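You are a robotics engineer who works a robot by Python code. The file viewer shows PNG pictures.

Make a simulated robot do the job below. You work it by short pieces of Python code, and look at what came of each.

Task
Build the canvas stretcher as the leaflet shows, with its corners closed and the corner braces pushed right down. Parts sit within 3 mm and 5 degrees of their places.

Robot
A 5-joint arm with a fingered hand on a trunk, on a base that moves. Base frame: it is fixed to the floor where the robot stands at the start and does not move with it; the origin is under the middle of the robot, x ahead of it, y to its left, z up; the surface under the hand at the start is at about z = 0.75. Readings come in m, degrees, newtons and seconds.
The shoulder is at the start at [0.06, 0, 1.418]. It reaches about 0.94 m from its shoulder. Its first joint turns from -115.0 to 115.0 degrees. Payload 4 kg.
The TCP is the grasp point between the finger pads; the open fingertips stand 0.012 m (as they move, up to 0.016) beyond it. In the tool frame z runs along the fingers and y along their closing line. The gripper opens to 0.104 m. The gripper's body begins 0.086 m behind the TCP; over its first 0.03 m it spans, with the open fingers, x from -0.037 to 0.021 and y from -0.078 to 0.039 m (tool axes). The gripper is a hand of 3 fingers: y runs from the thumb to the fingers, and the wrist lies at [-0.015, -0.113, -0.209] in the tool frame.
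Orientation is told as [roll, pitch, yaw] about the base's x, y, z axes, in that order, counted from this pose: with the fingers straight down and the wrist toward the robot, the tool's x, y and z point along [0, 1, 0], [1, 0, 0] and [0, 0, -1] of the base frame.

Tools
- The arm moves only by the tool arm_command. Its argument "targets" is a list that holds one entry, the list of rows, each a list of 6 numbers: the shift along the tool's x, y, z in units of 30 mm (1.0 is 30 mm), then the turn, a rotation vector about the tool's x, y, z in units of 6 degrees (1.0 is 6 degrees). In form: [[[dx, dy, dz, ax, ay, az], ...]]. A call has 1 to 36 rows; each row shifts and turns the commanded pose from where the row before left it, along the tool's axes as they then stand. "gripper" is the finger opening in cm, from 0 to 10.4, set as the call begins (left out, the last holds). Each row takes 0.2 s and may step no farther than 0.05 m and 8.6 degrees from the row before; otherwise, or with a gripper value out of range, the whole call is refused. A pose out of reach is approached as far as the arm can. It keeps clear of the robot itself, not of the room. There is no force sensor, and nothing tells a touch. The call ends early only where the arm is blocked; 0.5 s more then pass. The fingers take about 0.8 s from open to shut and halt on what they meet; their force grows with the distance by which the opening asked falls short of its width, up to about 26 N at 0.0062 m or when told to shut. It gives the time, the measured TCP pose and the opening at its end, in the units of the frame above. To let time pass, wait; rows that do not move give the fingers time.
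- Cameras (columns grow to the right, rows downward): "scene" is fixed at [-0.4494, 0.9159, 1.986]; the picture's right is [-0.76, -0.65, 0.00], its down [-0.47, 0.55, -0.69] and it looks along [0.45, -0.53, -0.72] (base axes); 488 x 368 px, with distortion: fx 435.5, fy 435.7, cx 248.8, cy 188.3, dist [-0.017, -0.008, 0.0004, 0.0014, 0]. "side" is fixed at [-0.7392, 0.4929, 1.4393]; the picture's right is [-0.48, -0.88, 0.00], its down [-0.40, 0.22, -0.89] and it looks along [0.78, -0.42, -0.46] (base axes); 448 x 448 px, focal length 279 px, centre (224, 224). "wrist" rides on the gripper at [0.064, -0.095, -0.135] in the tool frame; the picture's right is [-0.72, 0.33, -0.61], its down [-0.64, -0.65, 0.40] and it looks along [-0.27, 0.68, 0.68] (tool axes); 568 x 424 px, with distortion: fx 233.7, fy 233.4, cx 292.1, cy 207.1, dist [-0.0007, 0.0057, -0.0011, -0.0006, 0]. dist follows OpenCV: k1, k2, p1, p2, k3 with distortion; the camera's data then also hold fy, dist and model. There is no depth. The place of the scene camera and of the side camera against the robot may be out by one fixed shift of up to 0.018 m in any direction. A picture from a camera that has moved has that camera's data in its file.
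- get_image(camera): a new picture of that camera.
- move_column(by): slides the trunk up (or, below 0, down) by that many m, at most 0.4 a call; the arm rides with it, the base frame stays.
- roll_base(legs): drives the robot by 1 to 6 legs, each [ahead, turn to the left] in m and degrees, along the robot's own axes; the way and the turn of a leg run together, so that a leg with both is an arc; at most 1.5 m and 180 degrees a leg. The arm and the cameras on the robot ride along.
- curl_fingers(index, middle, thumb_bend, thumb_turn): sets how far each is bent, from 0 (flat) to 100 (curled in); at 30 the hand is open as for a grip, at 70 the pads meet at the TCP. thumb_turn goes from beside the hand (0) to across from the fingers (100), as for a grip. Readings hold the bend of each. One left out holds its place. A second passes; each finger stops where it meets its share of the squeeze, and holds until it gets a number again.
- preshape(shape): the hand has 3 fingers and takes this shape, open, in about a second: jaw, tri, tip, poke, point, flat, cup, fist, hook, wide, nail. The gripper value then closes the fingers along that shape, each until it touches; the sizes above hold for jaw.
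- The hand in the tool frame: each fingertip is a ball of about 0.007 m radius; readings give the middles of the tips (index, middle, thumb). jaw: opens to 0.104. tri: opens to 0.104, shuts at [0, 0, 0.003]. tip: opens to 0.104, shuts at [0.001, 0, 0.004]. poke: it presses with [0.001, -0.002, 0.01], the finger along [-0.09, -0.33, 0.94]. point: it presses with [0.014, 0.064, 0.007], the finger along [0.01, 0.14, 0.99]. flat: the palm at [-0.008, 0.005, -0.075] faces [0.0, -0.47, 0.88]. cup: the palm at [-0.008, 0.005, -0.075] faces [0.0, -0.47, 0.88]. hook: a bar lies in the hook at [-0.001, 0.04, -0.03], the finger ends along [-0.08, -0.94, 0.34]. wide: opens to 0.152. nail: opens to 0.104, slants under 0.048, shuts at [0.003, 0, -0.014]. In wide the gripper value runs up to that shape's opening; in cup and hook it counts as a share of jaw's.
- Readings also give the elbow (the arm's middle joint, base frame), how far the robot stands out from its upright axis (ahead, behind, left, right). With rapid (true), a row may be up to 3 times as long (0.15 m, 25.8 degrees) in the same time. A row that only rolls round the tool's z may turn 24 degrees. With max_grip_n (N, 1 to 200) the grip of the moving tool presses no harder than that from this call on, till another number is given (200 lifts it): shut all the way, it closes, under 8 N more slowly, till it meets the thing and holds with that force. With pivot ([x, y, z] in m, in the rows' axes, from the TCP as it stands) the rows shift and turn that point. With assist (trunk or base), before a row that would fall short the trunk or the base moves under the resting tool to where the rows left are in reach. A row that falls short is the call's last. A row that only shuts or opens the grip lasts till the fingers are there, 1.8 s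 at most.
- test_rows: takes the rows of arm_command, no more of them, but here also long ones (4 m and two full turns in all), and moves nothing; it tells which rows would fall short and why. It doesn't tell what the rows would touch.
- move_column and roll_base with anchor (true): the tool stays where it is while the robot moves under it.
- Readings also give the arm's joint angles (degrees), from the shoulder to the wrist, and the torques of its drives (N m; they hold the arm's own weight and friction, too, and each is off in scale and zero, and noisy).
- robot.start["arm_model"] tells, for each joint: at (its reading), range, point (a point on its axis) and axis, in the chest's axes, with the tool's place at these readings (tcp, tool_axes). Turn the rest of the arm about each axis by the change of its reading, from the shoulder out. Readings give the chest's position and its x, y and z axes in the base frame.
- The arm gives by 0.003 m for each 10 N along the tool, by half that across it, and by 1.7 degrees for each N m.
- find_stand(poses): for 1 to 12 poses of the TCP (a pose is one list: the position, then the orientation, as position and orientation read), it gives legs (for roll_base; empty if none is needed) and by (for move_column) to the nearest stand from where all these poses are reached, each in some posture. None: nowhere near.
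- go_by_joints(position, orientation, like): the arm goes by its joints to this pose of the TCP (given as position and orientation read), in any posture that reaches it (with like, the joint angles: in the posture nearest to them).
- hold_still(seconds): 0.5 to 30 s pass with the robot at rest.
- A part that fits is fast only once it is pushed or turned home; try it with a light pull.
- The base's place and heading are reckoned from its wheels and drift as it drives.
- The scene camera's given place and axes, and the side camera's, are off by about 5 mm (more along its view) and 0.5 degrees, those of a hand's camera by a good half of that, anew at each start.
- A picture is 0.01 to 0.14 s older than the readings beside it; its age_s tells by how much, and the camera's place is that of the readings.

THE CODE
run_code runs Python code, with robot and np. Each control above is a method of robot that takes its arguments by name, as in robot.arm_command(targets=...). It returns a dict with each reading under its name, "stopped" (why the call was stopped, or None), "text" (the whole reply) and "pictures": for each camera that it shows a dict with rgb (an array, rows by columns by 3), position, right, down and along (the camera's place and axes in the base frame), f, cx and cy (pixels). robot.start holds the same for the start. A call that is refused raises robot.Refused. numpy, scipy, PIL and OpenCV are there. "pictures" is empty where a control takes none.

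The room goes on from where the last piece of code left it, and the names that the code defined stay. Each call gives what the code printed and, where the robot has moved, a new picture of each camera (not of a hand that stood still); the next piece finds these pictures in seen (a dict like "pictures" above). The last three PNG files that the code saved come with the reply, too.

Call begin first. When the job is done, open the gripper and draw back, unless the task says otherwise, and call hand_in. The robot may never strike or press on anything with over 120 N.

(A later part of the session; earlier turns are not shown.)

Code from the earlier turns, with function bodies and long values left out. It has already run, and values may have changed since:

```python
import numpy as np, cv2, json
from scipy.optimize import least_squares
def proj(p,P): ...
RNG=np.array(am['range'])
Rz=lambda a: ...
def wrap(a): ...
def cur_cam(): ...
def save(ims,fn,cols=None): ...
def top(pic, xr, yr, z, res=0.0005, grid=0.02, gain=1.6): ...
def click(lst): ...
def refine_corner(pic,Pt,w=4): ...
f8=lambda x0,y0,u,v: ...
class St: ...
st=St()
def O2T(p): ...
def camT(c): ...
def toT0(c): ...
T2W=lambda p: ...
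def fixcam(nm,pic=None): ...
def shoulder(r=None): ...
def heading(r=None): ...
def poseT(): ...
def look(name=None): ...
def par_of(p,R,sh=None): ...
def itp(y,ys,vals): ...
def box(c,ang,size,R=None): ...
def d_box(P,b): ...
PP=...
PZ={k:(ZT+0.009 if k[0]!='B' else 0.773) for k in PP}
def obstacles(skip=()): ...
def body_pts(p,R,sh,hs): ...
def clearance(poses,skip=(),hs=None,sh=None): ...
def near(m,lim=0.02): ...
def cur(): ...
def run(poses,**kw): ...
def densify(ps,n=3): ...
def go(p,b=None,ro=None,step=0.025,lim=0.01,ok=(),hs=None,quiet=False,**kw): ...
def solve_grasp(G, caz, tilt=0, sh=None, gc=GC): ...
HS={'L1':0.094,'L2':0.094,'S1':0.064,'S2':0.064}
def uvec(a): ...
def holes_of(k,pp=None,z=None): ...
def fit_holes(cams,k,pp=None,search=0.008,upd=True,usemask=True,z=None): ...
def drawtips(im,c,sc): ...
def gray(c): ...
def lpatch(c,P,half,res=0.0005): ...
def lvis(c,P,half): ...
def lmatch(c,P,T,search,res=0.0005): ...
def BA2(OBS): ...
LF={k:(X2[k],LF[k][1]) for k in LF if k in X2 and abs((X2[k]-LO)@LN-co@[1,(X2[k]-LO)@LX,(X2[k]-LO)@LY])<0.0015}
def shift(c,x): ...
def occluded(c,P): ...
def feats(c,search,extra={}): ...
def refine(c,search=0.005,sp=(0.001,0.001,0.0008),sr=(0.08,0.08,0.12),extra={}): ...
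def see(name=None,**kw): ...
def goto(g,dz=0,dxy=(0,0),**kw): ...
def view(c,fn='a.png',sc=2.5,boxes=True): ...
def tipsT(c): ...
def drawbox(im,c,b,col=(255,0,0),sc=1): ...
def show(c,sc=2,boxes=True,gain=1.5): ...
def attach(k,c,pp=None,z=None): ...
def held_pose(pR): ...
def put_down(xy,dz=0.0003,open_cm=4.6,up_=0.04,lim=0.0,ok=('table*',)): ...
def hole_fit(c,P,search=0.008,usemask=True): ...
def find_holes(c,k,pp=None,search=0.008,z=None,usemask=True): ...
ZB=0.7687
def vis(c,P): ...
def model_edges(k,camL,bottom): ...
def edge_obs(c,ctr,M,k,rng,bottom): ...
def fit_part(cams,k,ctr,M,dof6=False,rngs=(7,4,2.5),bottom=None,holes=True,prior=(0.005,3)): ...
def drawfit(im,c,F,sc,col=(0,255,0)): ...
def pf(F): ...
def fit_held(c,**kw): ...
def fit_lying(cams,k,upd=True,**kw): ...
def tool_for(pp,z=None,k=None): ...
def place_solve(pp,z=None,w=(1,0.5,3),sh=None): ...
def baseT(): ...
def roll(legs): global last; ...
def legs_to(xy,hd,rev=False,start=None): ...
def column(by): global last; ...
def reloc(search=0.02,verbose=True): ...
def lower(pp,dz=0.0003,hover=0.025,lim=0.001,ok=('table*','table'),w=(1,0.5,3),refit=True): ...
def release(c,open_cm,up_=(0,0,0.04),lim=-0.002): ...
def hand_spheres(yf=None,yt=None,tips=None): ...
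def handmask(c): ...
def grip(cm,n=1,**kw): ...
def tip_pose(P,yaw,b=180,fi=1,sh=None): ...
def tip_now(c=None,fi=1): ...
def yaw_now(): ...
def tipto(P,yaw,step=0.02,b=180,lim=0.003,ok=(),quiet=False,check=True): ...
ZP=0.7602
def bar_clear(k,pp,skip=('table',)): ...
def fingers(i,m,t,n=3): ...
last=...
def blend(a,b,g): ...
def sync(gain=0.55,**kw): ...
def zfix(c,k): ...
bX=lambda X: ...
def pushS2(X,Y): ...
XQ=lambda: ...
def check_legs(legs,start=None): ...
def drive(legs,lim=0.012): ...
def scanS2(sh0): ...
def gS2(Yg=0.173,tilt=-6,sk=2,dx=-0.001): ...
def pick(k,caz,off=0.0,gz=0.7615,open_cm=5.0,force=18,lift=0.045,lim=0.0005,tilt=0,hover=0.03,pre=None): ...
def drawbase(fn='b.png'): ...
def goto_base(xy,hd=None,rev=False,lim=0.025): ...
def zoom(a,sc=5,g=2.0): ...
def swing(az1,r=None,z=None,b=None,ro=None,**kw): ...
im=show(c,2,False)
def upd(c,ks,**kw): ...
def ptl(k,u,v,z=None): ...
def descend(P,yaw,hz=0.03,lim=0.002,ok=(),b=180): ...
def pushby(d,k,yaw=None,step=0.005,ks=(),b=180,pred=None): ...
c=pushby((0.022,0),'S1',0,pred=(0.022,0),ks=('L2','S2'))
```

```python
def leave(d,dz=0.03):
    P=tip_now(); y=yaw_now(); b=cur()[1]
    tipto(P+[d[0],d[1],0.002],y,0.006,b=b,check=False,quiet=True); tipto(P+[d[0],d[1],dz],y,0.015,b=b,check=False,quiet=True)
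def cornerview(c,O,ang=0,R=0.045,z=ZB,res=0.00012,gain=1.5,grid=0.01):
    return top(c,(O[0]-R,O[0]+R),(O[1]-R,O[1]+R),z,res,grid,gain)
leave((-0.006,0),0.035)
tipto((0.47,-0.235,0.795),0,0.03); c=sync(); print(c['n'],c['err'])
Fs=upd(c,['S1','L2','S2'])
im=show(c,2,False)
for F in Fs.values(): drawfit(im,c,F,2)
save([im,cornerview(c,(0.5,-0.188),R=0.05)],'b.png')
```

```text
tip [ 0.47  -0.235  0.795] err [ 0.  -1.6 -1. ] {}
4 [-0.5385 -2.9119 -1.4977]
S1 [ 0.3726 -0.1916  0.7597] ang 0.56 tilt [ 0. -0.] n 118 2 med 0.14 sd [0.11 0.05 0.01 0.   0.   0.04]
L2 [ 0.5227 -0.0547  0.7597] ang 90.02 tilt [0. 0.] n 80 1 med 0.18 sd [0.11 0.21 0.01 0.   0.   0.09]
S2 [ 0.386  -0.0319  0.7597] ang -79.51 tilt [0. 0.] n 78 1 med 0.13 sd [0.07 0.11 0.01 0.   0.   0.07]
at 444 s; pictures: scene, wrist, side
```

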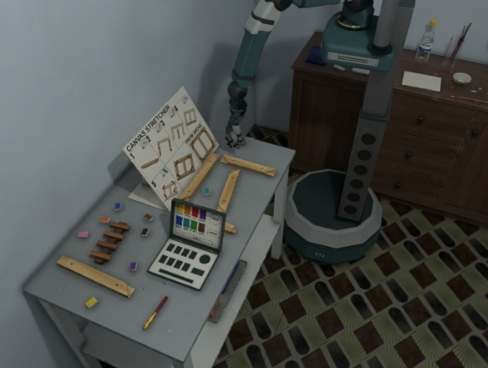

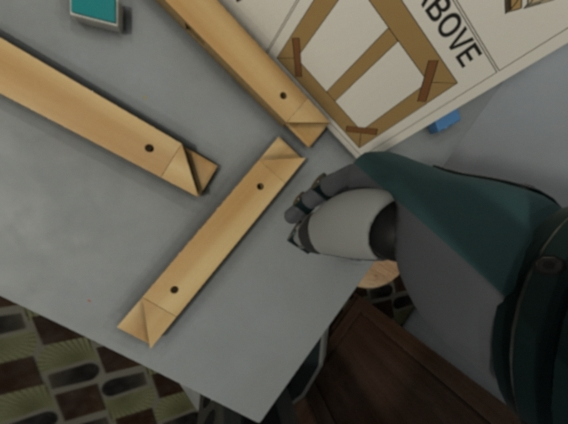

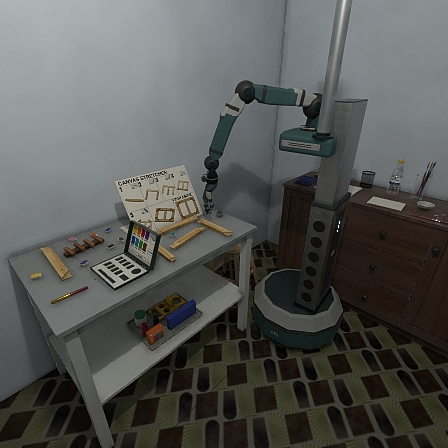

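View /workdir/runs/start0/b.png

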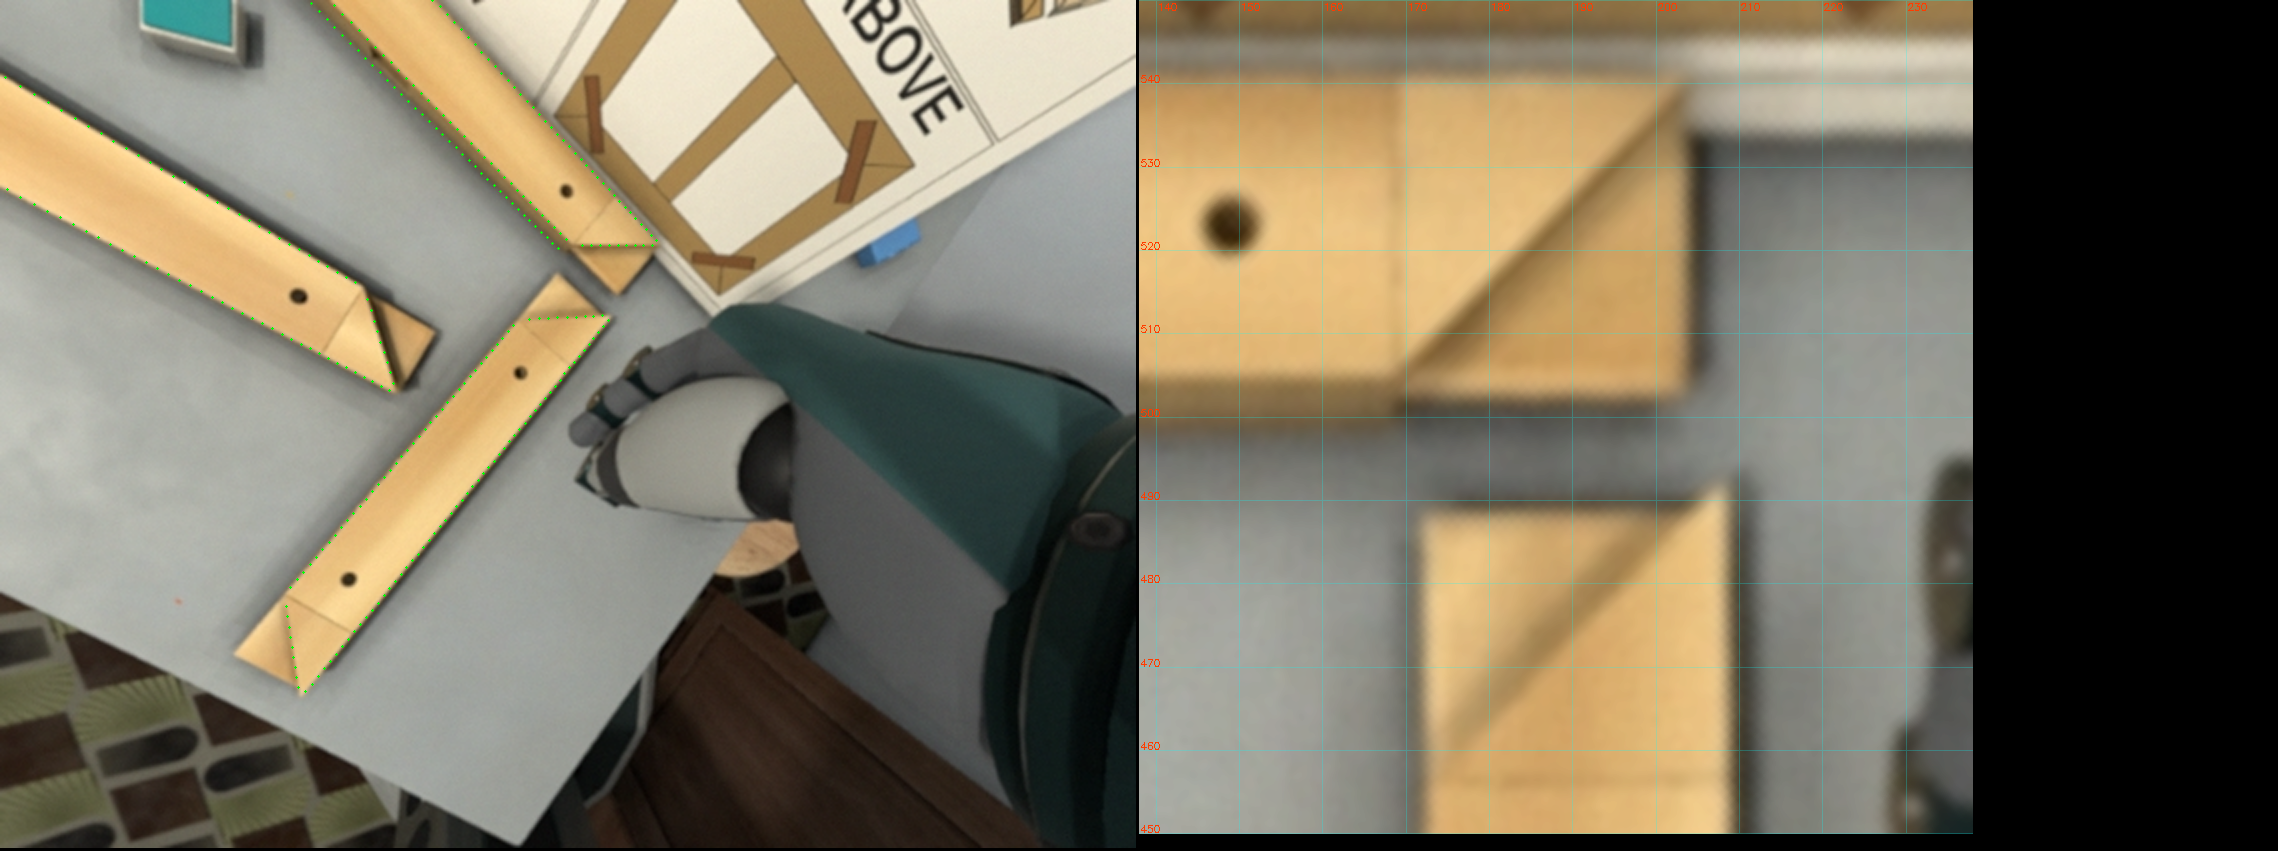

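```python
def rel(k,ref='L2'):
    x,y,a=PP[k]; X,Y,A=PP[ref]; R=Rz(A-90).T; d=R@np.array([x-X,y-Y,0]); return d[0],d[1],wrap(a-(A-90))
def safe_upd(c,ks):
    o={}
    for k in ks:
        try: o.update(upd(c,[k]))
        except ValueError: print(k,'not seen')
    return o
def s1_state():
    dx,dy,a=rel('S1'); s=np.sin(np.radians(a)); print('S1 rel: to go %.1f mm; outward offset far %.1f near %.1f mm; ang %.2f'%((-0.102-dx)*1000,(-0.132-(dy+0.102*s))*1000,(-0.132-(dy-0.102*s))*1000,a))
s1_state()
c=descend(ptl('S1',-0.018,-0.030),0); safe_upd(c,['S1','L2']); s1_state()
def gap(c,k):
    x,y,a=PP[k]; d=Rz(a).T@(tip_now(c)-[x,y,0]); return np.round(d*1000,1)
print(gap(c,'S1'))
```

```text
S1 rel: to go 48.2 mm; outward offset far 3.9 near 5.8 mm; ang 0.54
tip at [ 0.3551 -0.2206  0.7597] n 0
S1 [ 0.3725 -0.1905  0.7597] ang 0.56 tilt [-0.  0.] n 96 2 med 0.05 sd [0.1  0.05 0.01 0.   0.   0.04]
L2 [ 0.5207 -0.0546  0.7597] ang 91.70 tilt [-0. -0.] n 33 1 med 0.75 sd [0.79 0.35 0.01 0.   0.   0.46]
  (not updated)
S1 rel: to go 48.3 mm; outward offset far 2.8 near 4.7 mm; ang 0.54
[-17.7 -29.9 759.7]
at 447 s; pictures: scene, wrist, side
```

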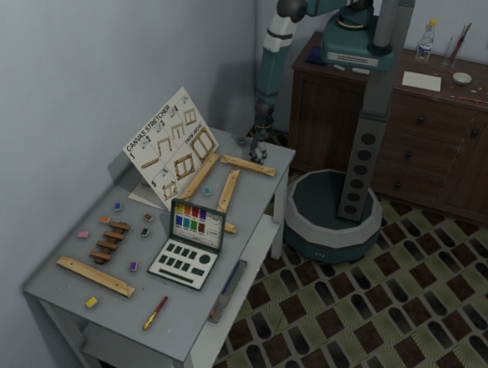

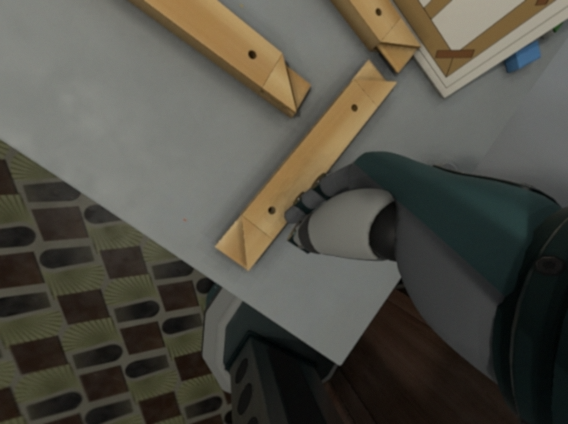

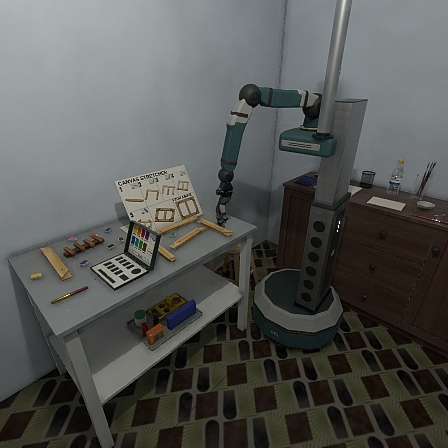

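```python
def jfit(c0,static=(),moving=(),rngs=(6,3.5,2.5),prior=(0.005,3),sp=(0.0012,0.0012,0.001),sr=(0.1,0.1,0.15),verbose=True,update=True):
    if not isinstance(c0,dict): raise TypeError
    ks=list(static)+list(moving); x=np.zeros(6+3*len(moving)); obs=feats(c0,0.005)
    def part(k,x):
        v=np.array(PP[k],float)
        if k in moving: i=6+3*list(moving).index(k); v=v+[x[i],x[i+1],np.degrees(x[i+2])]
        return np.array([v[0],v[1],PZ[k]]),Rz(v[2]),v
    pw=np.r_[sp,np.radians(sr),np.tile([prior[0],prior[0],np.radians(prior[1])],len(moving))]
    for rng in rngs:
        c=shift(c0,x[:6]); O={}
        for k in ks:
            ctr,M,_=part(k,x); e=edge_obs(c,ctr,M,k,rng,False); H=[]
            if k in HS and k not in getattr(st,'noholes',()):
                for sg in(-1,1):
                    hm=np.array([sg*HS[k],0,0.009]); P=ctr+M@hm
                    if vis(c,[P])[0]<4: continue
                    h=hole_fit(c,P,0.006)
                    if h is not None: H.append((hm,proj(c,[h])[0]))
            O[k]=([np.array([o[i] for o in e]) for i in range(3)] if e else None,H)
        def res(x):
            c=shift(c0,x[:6]); r={}
            for k,(e,H) in O.items():
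                ctr,M,_=part(k,x); rr=[np.zeros(0)]
                if e: rr.append(((proj(c,ctr+e[0]@M.T)-e[2])*e[1]).sum(1)/0.7)
                for hm,uv in H: rr.append((proj(c,[ctr+M@hm])[0]-uv)/0.12)
                r[k]=np.concatenate(rr)
            if obs: r['lm']=((proj(c,np.array([o[1] for o in obs]))-np.array([o[2] for o in obs]))/np.array([o[3] for o in obs])[:,None]).ravel()
            return r
        f=lambda x:np.concatenate(list(res(x).values())+[x/pw])
        sol=least_squares(f,x,loss='soft_l1' if rng!=rngs[-1] else 'cauchy',f_scale=1.5,x_scale=0.001); x=sol.x
    c=shift(c0,x[:6]); r=res(x); c['n']=len(obs); c['dx']=x[:6]; c['fit']={}
    txt='cam %s lm %d |'%(np.round(x[:3]*1000,1),len(obs))
    for k in ks:
        n=len(r[k]); med=np.median(np.abs(r[k]))*0.7 if n else 9; ctr,M,v=part(k,x); c['fit'][k]=dict(k=k,ctr=ctr,M=M,n=n,med=med,v=v)
        txt+=' %s n%d h%d m%.2f'%(k,n,len(O[k][1]),med)
        if k in moving: txt+=' (%.4f %.4f %.2f)'%tuple(v)
        txt+=';'
    for k in moving:
        if update and c['fit'][k]['n']>25 and c['fit'][k]['med']<0.4: PP[k]=[float(t) for t in c['fit'][k]['v']]
        elif update: txt+=' [%s not updated]'%k
    if verbose: print(txt)
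    return c
def jsync(static=(),moving=(),gain=0.6,**kw):
    c=jfit(look(),static,moving,**kw); d=(c['tcp'][0]-st.cmd[0])*1000
    if np.linalg.norm(d)>5: gain=max(gain,0.8)
    st.cmd=blend(st.cmd,c['tcp'],gain); c['err']=d; return c
def showfit(c,sc=2,gain=1.5):
    im=show(c,sc,False,gain)
    for F in c['fit'].values(): drawfit(im,c,F,sc)
    return im
def gap(c,k):
    x,y,a=PP[k]; d=Rz(a).T@(tip_now(c)-[x,y,0.7507]); return np.round(d*1000,1)
def nudge(d,static,moving,step=0.002,yaw=None,z=None,**kw):
    P=tip_now()+np.r_[d,0][:3]; P[2]=ZP if z is None else z
    tipto(P,yaw_now() if yaw is None else yaw,step,b=cur()[1],check=False,quiet=True); c=jsync(static,moving,**kw)
    print('   tip',np.round(tip_now(c),4),'in part',gap(c,moving[0]),'bend',last['bend']); return c
c=jsync(['L2','S2'],['S1']); s1_state(); print(gap(c,'S1'))
c=nudge((0,0.005),['L2','S2'],['S1'],yaw=0); s1_state()
c=nudge((0,0.0015),['L2','S2'],['S1'],yaw=0); s1_state()
```

```text
cam [ 0.3 -1.2  0.3] lm 1 | L2 n32 h1 m0.08; S2 n55 h1 m0.10; S1 n96 h2 m0.07 (0.3726 -0.1916 0.68);
S1 rel: to go 48.1 mm; outward offset far 3.7 near 6.0 mm; ang 0.66
[-17.7 -29.9   9.1]
cam [-0.2 -1.  -0.2] lm 1 | L2 n35 h1 m0.17; S2 n57 h1 m0.09; S1 n90 h1 m0.05 (0.3727 -0.1916 0.71);
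   tip [ 0.3551 -0.217   0.7611] in part [-17.9 -25.2  10.4] bend [46.0, 15.0, 100.0, 90.0]
S1 rel: to go 48.1 mm; outward offset far 3.6 near 6.0 mm; ang 0.69
cam [-0.1 -0.1  0.7] lm 1 | L2 n35 h1 m0.15; S2 n58 h1 m0.10; S1 n90 h1 m0.05 (0.3727 -0.1916 0.74);
   tip [ 0.3543 -0.2161  0.761 ] in part [-18.7 -24.2  10.3] bend [46.0, 15.0, 100.0, 90.0]
S1 rel: to go 48.1 mm; outward offset far 3.6 near 6.2 mm; ang 0.72
at 449 s; pictures: scene, wrist, side
```

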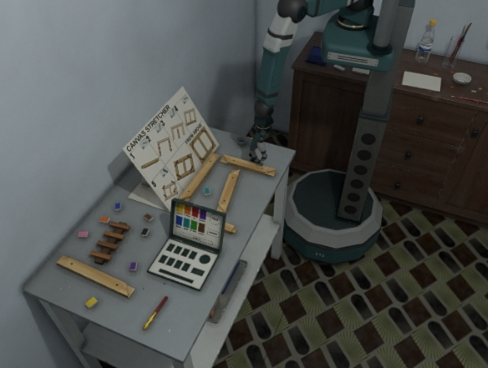

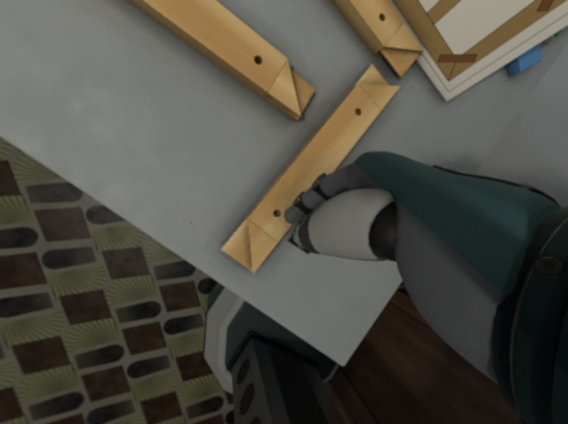

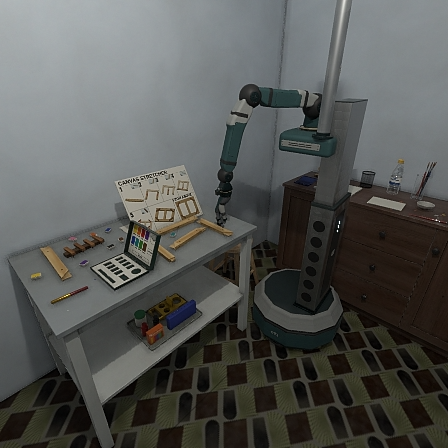

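```python
def s1_off():
    dx,dy,a=rel('S1'); s=np.sin(np.radians(a)); return (-0.132-(dy+0.102*s))*1000,(-0.132-(dy-0.102*s))*1000
for i in range(5):
    c=nudge((0,0.0014),['L2','S2'],['S1'],yaw=0); s1_state()
    if min(s1_off())<1.9: break
```

```text
cam [ 0.9 -1.6 -0.6] lm 1 | L2 n36 h1 m0.19; S2 n59 h1 m0.07; S1 n89 h1 m0.05 (0.3728 -0.1908 0.49);
   tip [ 0.3548 -0.2146  0.7614] in part [-18.2 -23.7  10.7] bend [46.0, 15.0, 100.0, 90.0]
S1 rel: to go 48.0 mm; outward offset far 3.2 near 4.9 mm; ang 0.47
cam [-0.3 -1.1  0.4] lm 1 | L2 n36 h1 m0.15; S2 n59 h1 m0.07; S1 n90 h1 m0.07 (0.3728 -0.1892 0.12);
   tip [ 0.3543 -0.2129  0.7599] in part [-18.5 -23.7   9.2] bend [46.0, 15.0, 100.0, 90.0]
S1 rel: to go 48.0 mm; outward offset far 2.2 near 2.6 mm; ang 0.10
cam [-0.5 -2.  -0.6] lm 1 | L2 n36 h1 m0.16; S2 n59 h1 m0.10; S1 n90 h1 m0.08 (0.3726 -0.1879 -0.18);
   tip [ 0.3535 -0.2115  0.7591] in part [-19.1 -23.7   8.4] bend [46.0, 15.0, 100.0, 90.0]
S1 rel: to go 48.2 mm; outward offset far 1.5 near 0.8 mm; ang -0.20
at 450 s; pictures: scene, wrist, side
```

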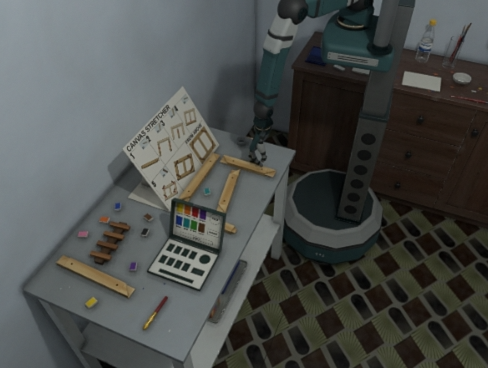

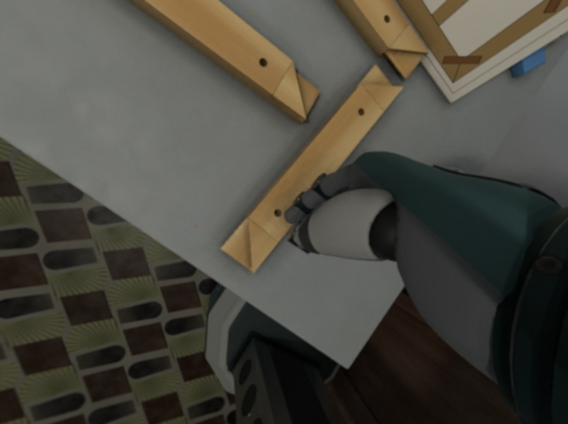

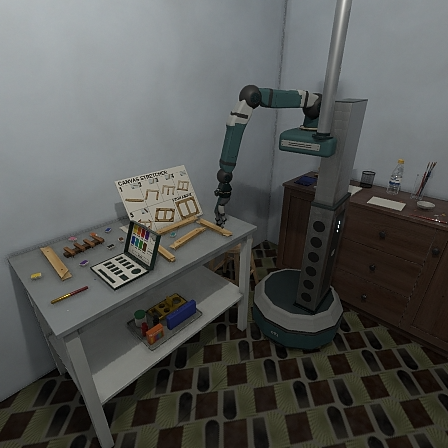

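```python
leave((0,-0.005),0.025)
def descend(P,yaw,static,moving,hz=0.025,lim=0.002,ok=(),b=180):
    P=np.array(P,float); t=tip_now(); zt=max(t[2],P[2]+hz)
    if t[2]<zt-0.002: tipto(np.r_[t[:2],zt],yaw_now(),b=cur()[1],check=False,quiet=True)
    tipto(np.r_[P[:2],zt],yaw,0.03,b=b,quiet=True)
    if zt>P[2]+hz+0.002: tipto(P+[0,0,hz],yaw,0.02,b=b,quiet=True)
    c=jsync(static,moving,verbose=False)
    tipto(P+[0,0,0.018],yaw,0.01,b=b,lim=lim,ok=ok,quiet=True); c=jsync(static,moving,verbose=False)
    tipto(P+[0,0,0.004],yaw,0.007,b=b,lim=min(lim,0.0015),ok=ok,quiet=True); c=jsync(static,moving,verbose=False)
    tipto(P,yaw,0.006,b=b,lim=min(lim,0.0015),ok=ok,quiet=True); c=jsync(static,moving); print('tip at',np.round(tip_now(c),4),gap(c,moving[0]) if moving else ''); return c
c=descend(ptl('S1',-0.133,0),0,['L2','S2'],['S1']); s1_state()
def pushline(k,Yt,dx,static,**kw):
    t=tip_now(); return nudge((dx,np.clip(Yt-t[1],-0.0008,0.0008)),static,[k],yaw=0,**kw)
Yt=tip_now()[1]
for d in(0.008,0.005,0.005,0.003):
    c=pushline('S1',Yt,d,['L2','S2']); s1_state()
save([showfit(c)],'b.png')
```

```text
cam [ 0.5 -1.5  0.1] lm 1 | L2 n0 h0 m9.00; S2 n26 h0 m0.13; S1 n95 h2 m0.06 (0.3725 -0.1876 -0.38);
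tip at [ 0.2404 -0.187   0.759 ] [-132.1   -0.3    8.3]
S1 rel: to go 48.3 mm; outward offset far 1.5 near 0.1 mm; ang -0.40
cam [-0.5 -1.2 -1. ] lm 1 | L2 n0 h0 m9.00; S2 n27 h0 m0.08; S1 n91 h1 m0.04 (0.3766 -0.1875 -0.31);
   tip [ 0.2482 -0.188   0.7594] in part [-128.4   -1.2    8.7] bend [46.0, 15.0, 100.0, 90.0]
S1 rel: to go 44.2 mm; outward offset far 1.3 near 0.1 mm; ang -0.33
cam [-0.5 -0.2 -0.6] lm 1 | L2 n5 h0 m0.03; S2 n31 h1 m0.15; S1 n94 h2 m0.04 (0.3813 -0.1873 -0.25);
   tip [ 0.2529 -0.188   0.7591] in part [-128.5   -1.3    8.4] bend [46.0, 16.0, 100.0, 90.0]
S1 rel: to go 39.5 mm; outward offset far 1.1 near 0.1 mm; ang -0.27
cam [-0.2 -0.4 -0.3] lm 1 | L2 n12 h0 m0.06; S2 n35 h1 m0.07; S1 n92 h1 m0.04 (0.3857 -0.1874 -0.22);
   tip [ 0.257  -0.1865  0.7606] in part [-128.7    0.4    9.9] bend [46.0, 15.0, 100.0, 90.0]
S1 rel: to go 35.1 mm; outward offset far 1.1 near 0.2 mm; ang -0.24
cam [-0.9 -0.2 -0.2] lm 1 | L2 n13 h0 m0.09; S2 n35 h1 m0.09; S1 n92 h1 m0.04 (0.3892 -0.1874 -0.26);
   tip [ 0.261  -0.1864  0.7606] in part [-128.2    0.4    9.9] bend [46.0, 15.0, 100.0, 90.0]
S1 rel: to go 31.6 mm; outward offset far 1.2 near 0.2 mm; ang -0.28
at 459 s; pictures: scene, wrist, side, b.png
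```

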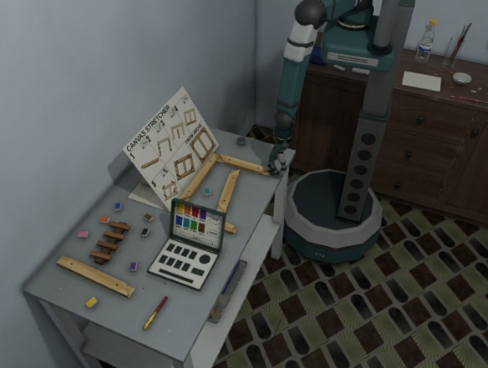

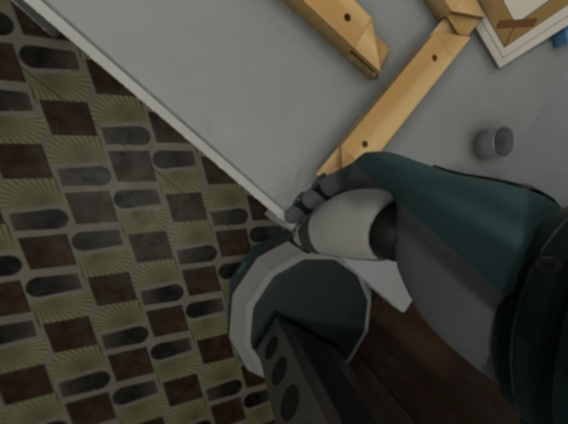

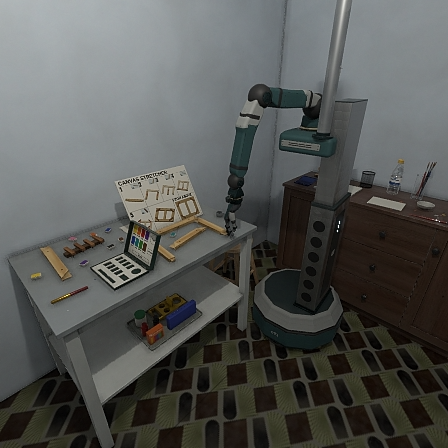

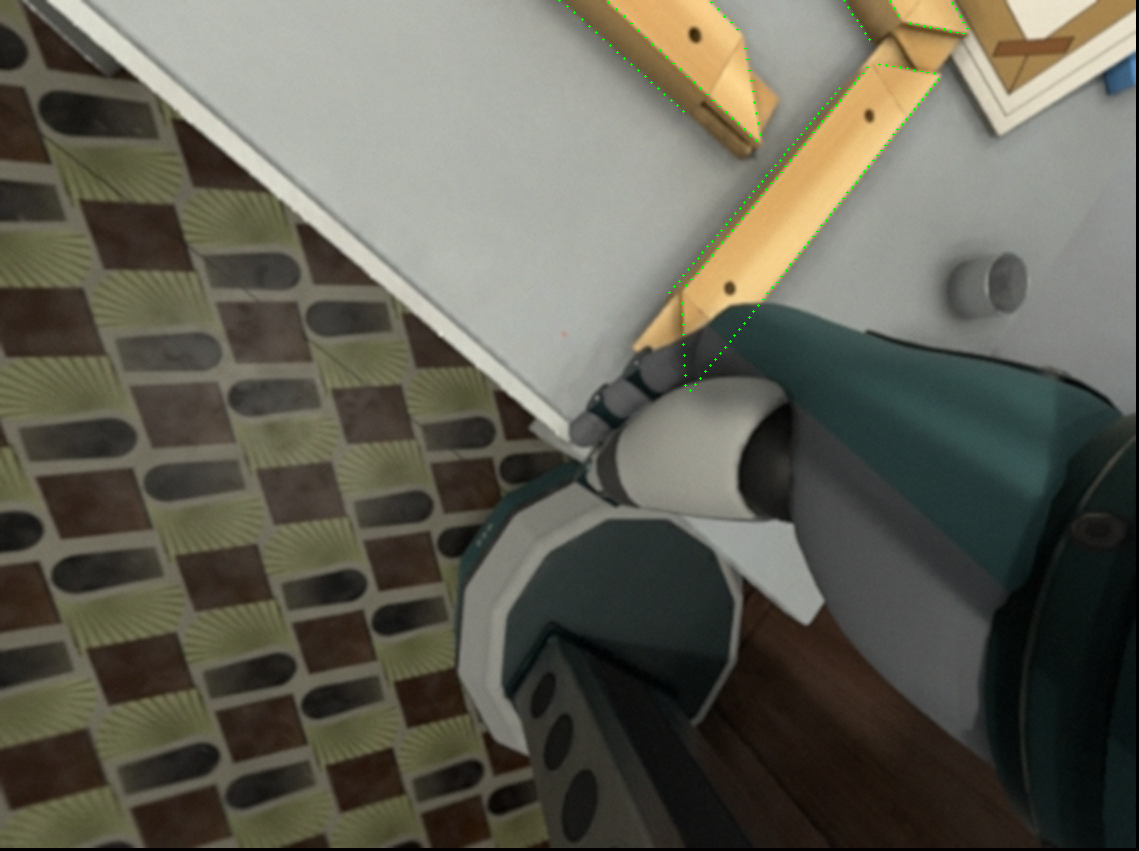

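```python
for d in(0.005,0.005,0.005,0.005):
    x0=PP['S1'][0]; c=pushline('S1',Yt,d,['L2','S2']); s1_state(); print('    torques',last['joint torques'])
    if PP['S1'][0]-x0<0.5*d: print('slow'); break
save([showfit(c)[:400,560:]],'b.png')
```

```text
cam [-0.2 -0.8  0.3] lm 1 | L2 n13 h0 m0.11; S2 n37 h1 m0.07; S1 n92 h1 m0.05 (0.3947 -0.1871 -0.25);
   tip [ 0.2662 -0.1876  0.7599] in part [-128.5   -1.     9.2] bend [46.0, 15.0, 100.0, 90.0]
S1 rel: to go 26.1 mm; outward offset far 0.9 near -0.1 mm; ang -0.27
    torques [-0.21, -20.31, -0.4, -1.88, -0.03, -0.1, -0.04]
cam [ 0.5 -1.7 -0.2] lm 1 | L2 n15 h0 m0.06; S2 n39 h1 m0.08; S1 n91 h1 m0.05 (0.3992 -0.1875 0.27);
   tip [ 0.2714 -0.1884  0.761 ] in part [-127.7   -0.3   10.3] bend [46.0, 15.0, 100.0, 90.0]
S1 rel: to go 21.6 mm; outward offset far 0.3 near 1.2 mm; ang 0.25
    torques [-0.08, -19.72, -0.41, -2.7, -0.06, -0.09, 0.01]
cam [ 0.2 -0.3 -0.2] lm 1 | L2 n19 h0 m0.09; S2 n41 h1 m0.08; S1 n92 h1 m0.05 (0.4040 -0.1874 -0.01);
   tip [ 0.2763 -0.187   0.7606] in part [-127.6    0.4    9.9] bend [46.0, 15.0, 100.0, 90.0]
S1 rel: to go 16.8 mm; outward offset far 0.7 near 0.6 mm; ang -0.03
    torques [-0.5, -19.86, -0.42, -1.99, -0.05, -0.14, -0.01]
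cam [ 0.9 -0.5 -0.3] lm 1 | L2 n21 h0 m0.10; S2 n43 h1 m0.07; S1 n92 h1 m0.05 (0.4096 -0.1878 0.63);
   tip [ 0.2815 -0.1872  0.7608] in part [-128.1    2.    10.1] bend [46.0, 15.0, 100.0, 90.0]
S1 rel: to go 11.2 mm; outward offset far 0.0 near 2.2 mm; ang 0.61
    torques [-0.13, -20.2, -0.48, -2.49, -0.05, -0.14, 0.02]
at 463 s; pictures: scene, wrist, side, b.png
```

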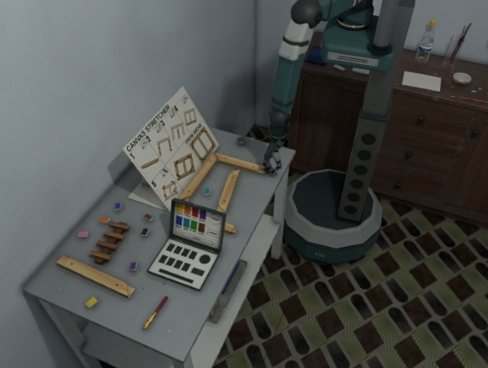

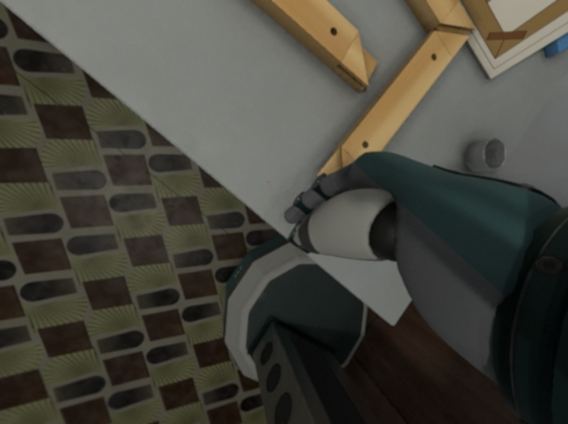

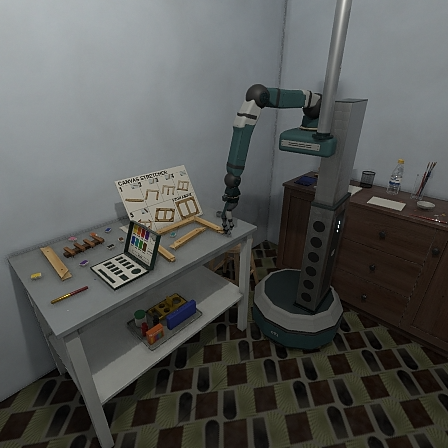

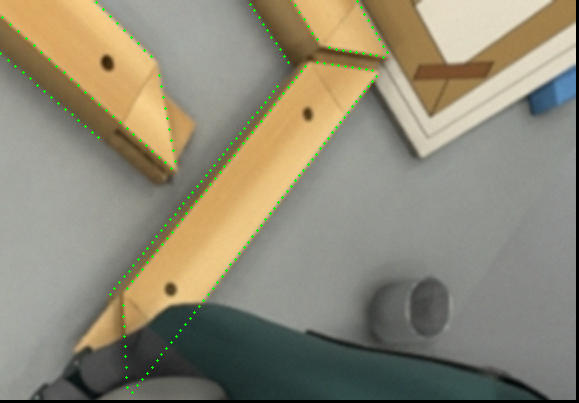

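```python
Yt+=0.001
for d in(0.003,0.003,0.003,0.002):
    x0=PP['S1'][0]; c=pushline('S1',Yt,d,['L2','S2']); s1_state(); print('    torques',last['joint torques'])
    if PP['S1'][0]-x0<0.4*d: print('slow'); break
save([showfit(c,3)[:500,900:]],'b.png')
```

```text
cam [ 1.2 -0.8 -0.6] lm 1 | L2 n22 h0 m0.11; S2 n45 h1 m0.07; S1 n91 h1 m0.05 (0.4114 -0.1878 0.55);
   tip [ 0.2836 -0.1858  0.7605] in part [-127.8    3.2    9.8] bend [46.0, 15.0, 100.0, 90.0]
S1 rel: to go 9.4 mm; outward offset far 0.1 near 2.0 mm; ang 0.53
    torques [-0.1, -19.8, -0.3, -2.35, -0.03, -0.09, -0.09]
cam [-0.1 -0.1 -0.4] lm 1 | L2 n22 h0 m0.16; S2 n46 h1 m0.11; S1 n92 h1 m0.04 (0.4163 -0.1877 0.41);
   tip [ 0.2872 -0.1862  0.7597] in part [-129.2    2.4    9. ] bend [46.0, 15.0, 100.0, 90.0]
S1 rel: to go 4.5 mm; outward offset far 0.3 near 1.7 mm; ang 0.39
    torques [-0.02, -20.54, -0.42, -2.19, -0.05, -0.16, -0.08]
cam [-0.1 -0.4 -0.6] lm 1 | L2 n23 h0 m0.22; S2 n49 h1 m0.08; S1 n92 h1 m0.03 (0.4192 -0.1875 0.15);
   tip [ 0.2911 -0.1854  0.7599] in part [-128.     2.4    9.2] bend [46.0, 15.0, 100.0, 90.0]
S1 rel: to go 1.6 mm; outward offset far 0.6 near 1.0 mm; ang 0.13
    torques [-0.17, -19.98, -0.35, -2.72, -0.04, -0.02, -0.12]
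cam [ 0.2 -0.5 -0.1] lm 1 | L2 n24 h0 m0.37; S2 n48 h1 m0.10; S1 n92 h1 m0.04 (0.4199 -0.1874 0.26);
   tip [ 0.2916 -0.1861  0.7599] in part [-128.3    1.8    9.2] bend [46.0, 15.0, 100.0, 90.0]
S1 rel: to go 0.9 mm; outward offset far 0.2 near 1.1 mm; ang 0.24
    torques [-0.18, -20.09, -0.52, -2.44, 0.02, -0.06, -0.06]
slow
at 466 s; pictures: scene, wrist, side, b.png
```

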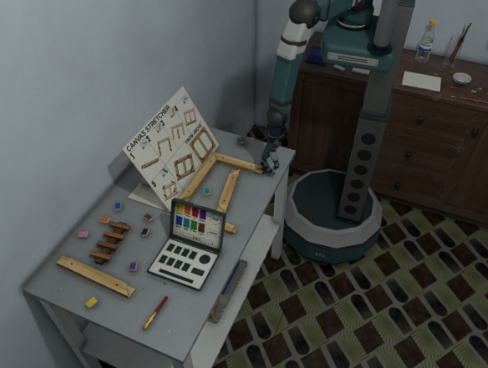

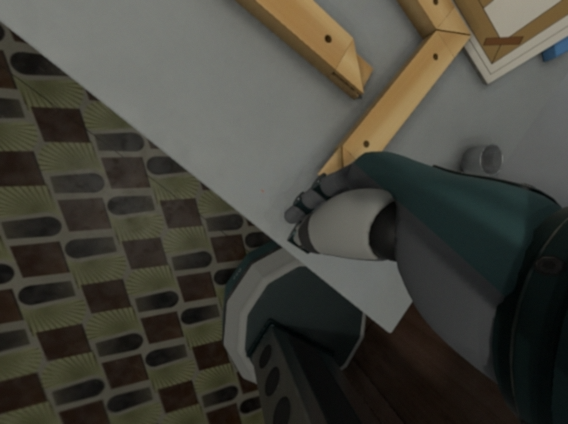

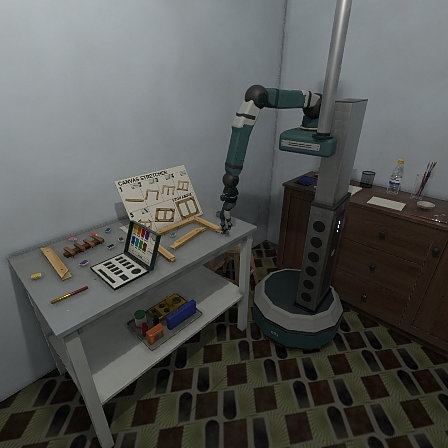

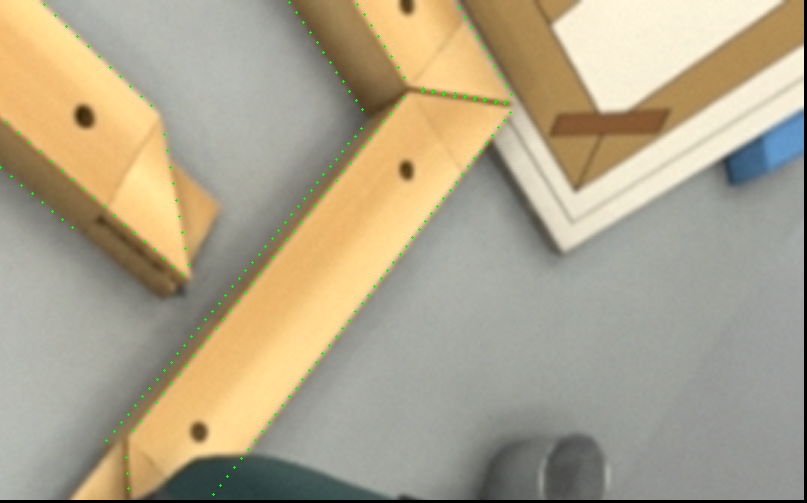

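```python
ims=[cornerview(c,(0.52,-0.2),R=0.07,res=0.00025)]
for d in(0.0015,0.0015):
    x0=PP['S1'][0]; c=pushline('S1',Yt,d,['S2']); s1_state(); print('    torques',last['joint torques'])
    ims.append(cornerview(c,(0.52,-0.2),R=0.07,res=0.00025))
save(ims,'b.png')
```

```text
cam [-0.3 -0.4 -0.3] lm 1 | S2 n49 h1 m0.06; S1 n92 h1 m0.06 (0.4216 -0.1876 0.17);
   tip [ 0.2928 -0.1861  0.7599] in part [-128.8    1.9    9.2] bend [46.0, 15.0, 100.0, 90.0]
S1 rel: to go -0.8 mm; outward offset far 0.6 near 1.2 mm; ang 0.15
    torques [-0.59, -19.82, -0.47, -2.34, -0.01, -0.03, -0.08]
cam [-1.  -0.1 -1. ] lm 1 | S2 n49 h1 m0.07; S1 n91 h1 m0.05 (0.4216 -0.1875 0.08);
   tip [ 0.2949 -0.1861  0.7594] in part [-126.7    1.6    8.7] bend [46.0, 16.0, 100.0, 90.0]
S1 rel: to go -0.8 mm; outward offset far 0.7 near 0.9 mm; ang 0.06
    torques [0.03, -20.14, -0.35, -2.67, 0.0, -0.23, 0.02]
at 467 s; pictures: scene, wrist, side, b.png
```

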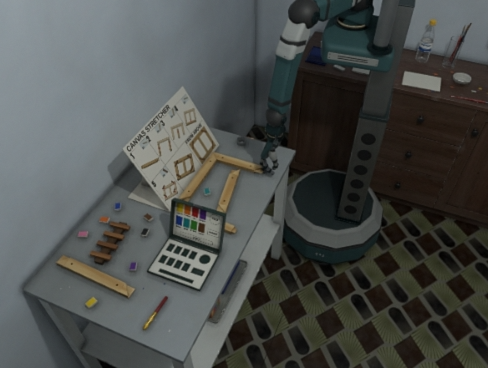

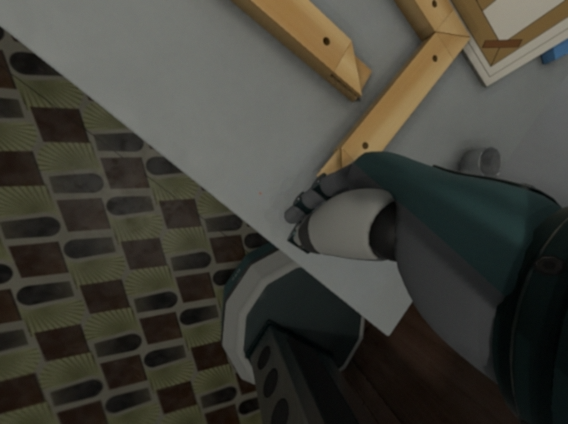

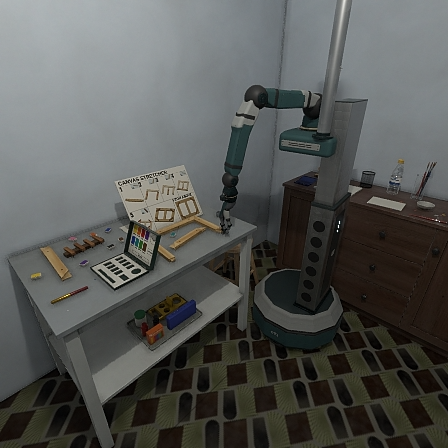

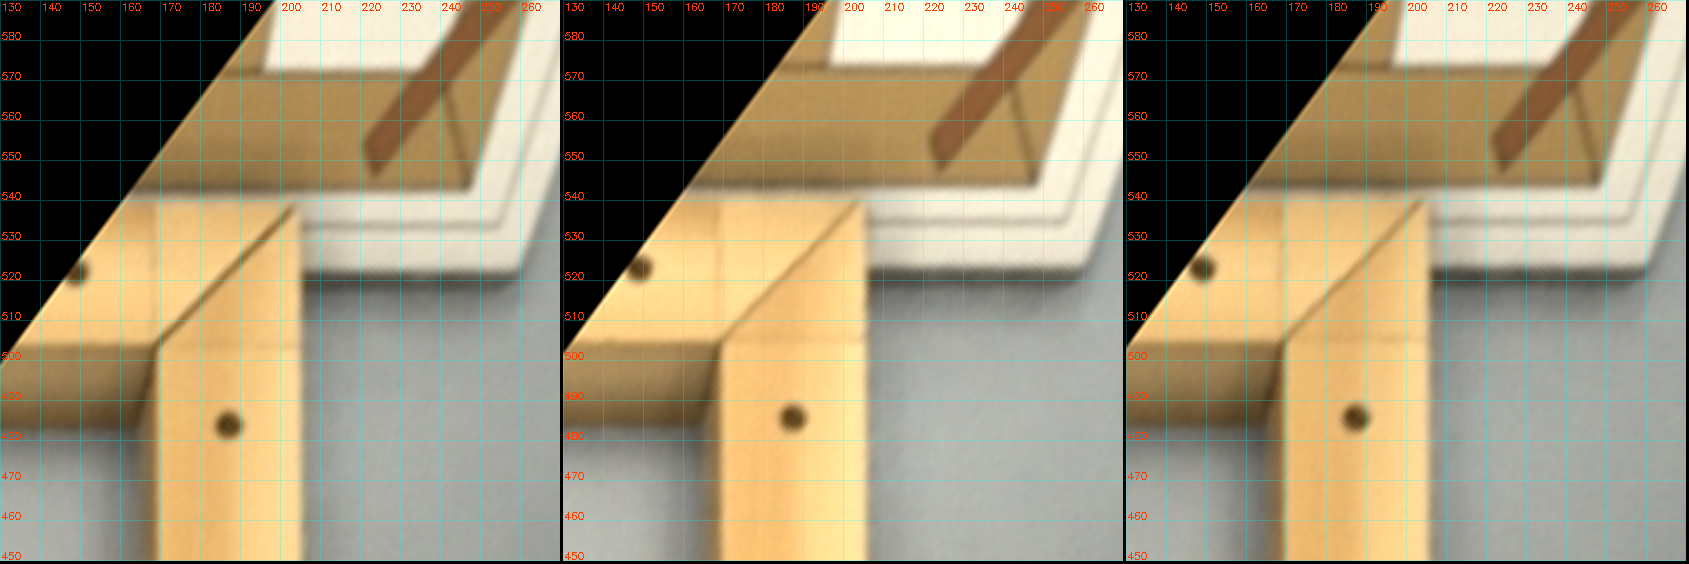

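```python
c=pushline('S1',Yt,0.002,['S2']); s1_state(); print('    torques',last['joint torques'],last['fingertips'])
ims=[cornerview(c,(0.52,-0.2),R=0.07,res=0.00025)]
leave((-0.009,0),0.035)
tipto((0.47,-0.235,0.795),0,0.03); c=jsync(['S2'],['L2','S1']); s1_state()
ims.append(cornerview(c,(0.52,-0.2),R=0.07,res=0.00025))
def corner_holes(c,k1,s1,k2,s2):
    h1=hole_fit(c,ptl(k1,s1*HS[k1],0,ZB),0.006); h2=hole_fit(c,ptl(k2,s2*HS[k2],0,ZB),0.006)
    if h1 is None or h2 is None: print('hole missing'); return None
    d=Rz(PP['L2'][2]-90).T@(h1-h2); print(k1,k2,'holes',np.round(h1[:2],4),np.round(h2[:2],4),'d',np.round(d[:2]*1000,2),'dist %.2f'%(np.linalg.norm(d)*1000)); return h1,h2
corner_holes(c,'L2',-1,'S1',1)
save(ims,'b.png')
```

```text
cam [-1.  -0.7  7.5] lm 1 | S2 n51 h1 m0.27; S1 n92 h1 m0.09 (0.4238 -0.1887 0.12);
   tip [ 0.2942 -0.186   0.7657] in part [-129.6    3.    15. ] bend [46.0, 16.0, 100.0, 90.0]
S1 rel: to go -3.0 mm; outward offset far 1.8 near 2.2 mm; ang 0.10
    torques [-0.73, -19.55, -0.2, -2.61, -0.02, -0.04, -0.07] [[0.0066, 0.0383, 0.0039], [-0.0116, 0.0818, -0.0014], [-0.0006, 0.0235, -0.0137]]
tip [ 0.47  -0.235  0.795] err [11.7  2.1 -6.4] {}
cam [-0.6 -2.  -3.5] lm 3 | S2 n76 h1 m0.10; L2 n84 h1 m0.25 (0.5245 -0.0556 90.85); S1 n118 h2 m0.16 (0.4268 -0.1874 -0.41);
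S1 rel: to go -2.4 mm; outward offset far 0.6 near -3.9 mm; ang -1.26
L2 S1 holes [ 0.5261 -0.1497] [ 0.4892 -0.1879] d [37.5 37.6] dist 53.10
at 472 s; pictures: scene, wrist, side, b.png
```

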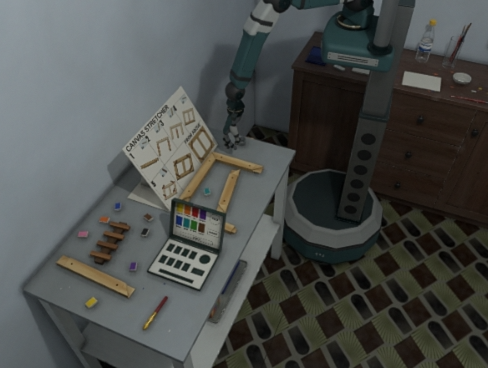

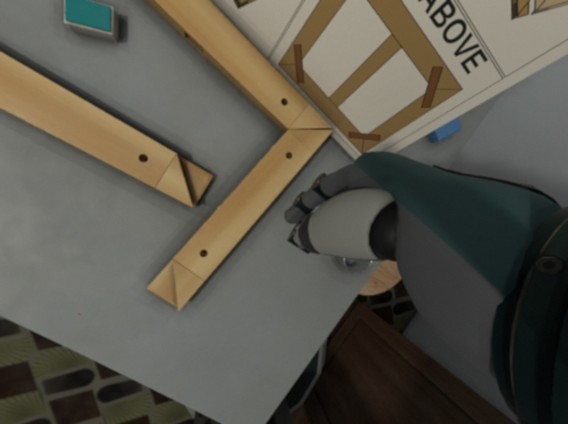

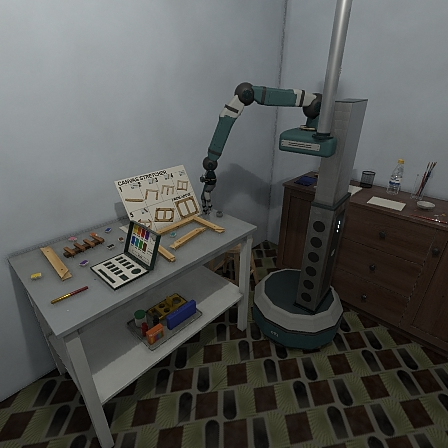

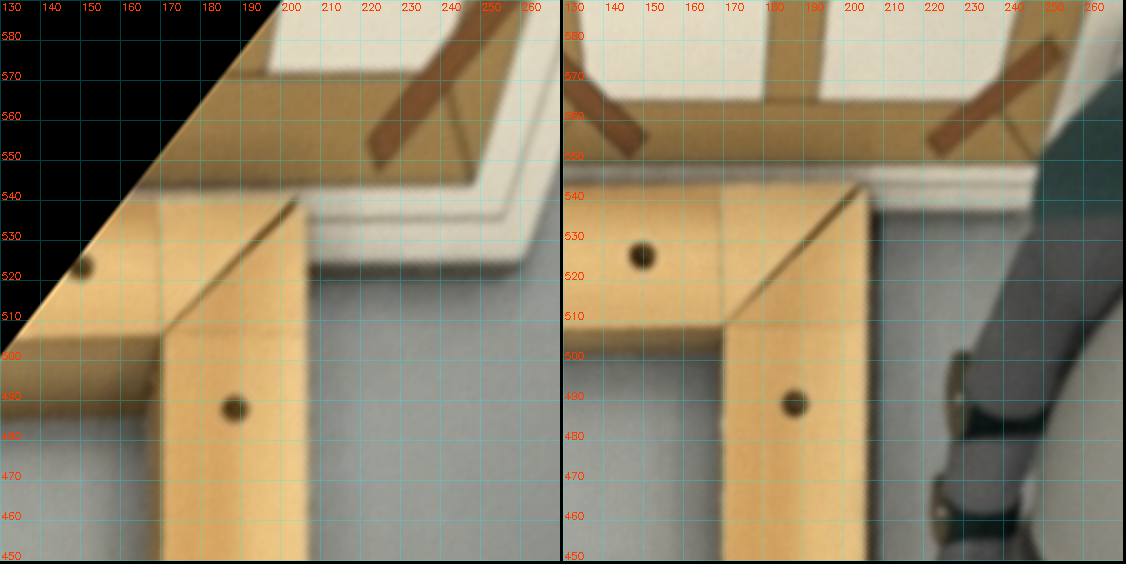

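```python
print(np.round([v[0] for v in LF.values()],3)[:50:4])
st.cmd=look()['tcp']
tipto((0.42,-0.08,0.88),0,0.03); c0=look(); save([show(c0,2)],'b.png')
```

```text
[[ 0.602  0.136  0.863]
 [ 0.579  0.062  0.822]
 [ 0.664 -0.022  0.969]
 [ 0.585 -0.037  0.833]
 [ 0.625 -0.095  0.902]
 [ 0.548 -0.123  0.768]
 [ 0.611 -0.059  0.878]
 [ 0.604 -0.192  0.865]
 [ 0.62  -0.227  0.893]
 [ 0.59  -0.229  0.841]
 [ 0.675 -0.171  0.988]]
tip [ 0.42 -0.08  0.88] err [ 2.2 -0.9  0.2] {}
at 474 s; pictures: scene, wrist, side, b.png
```

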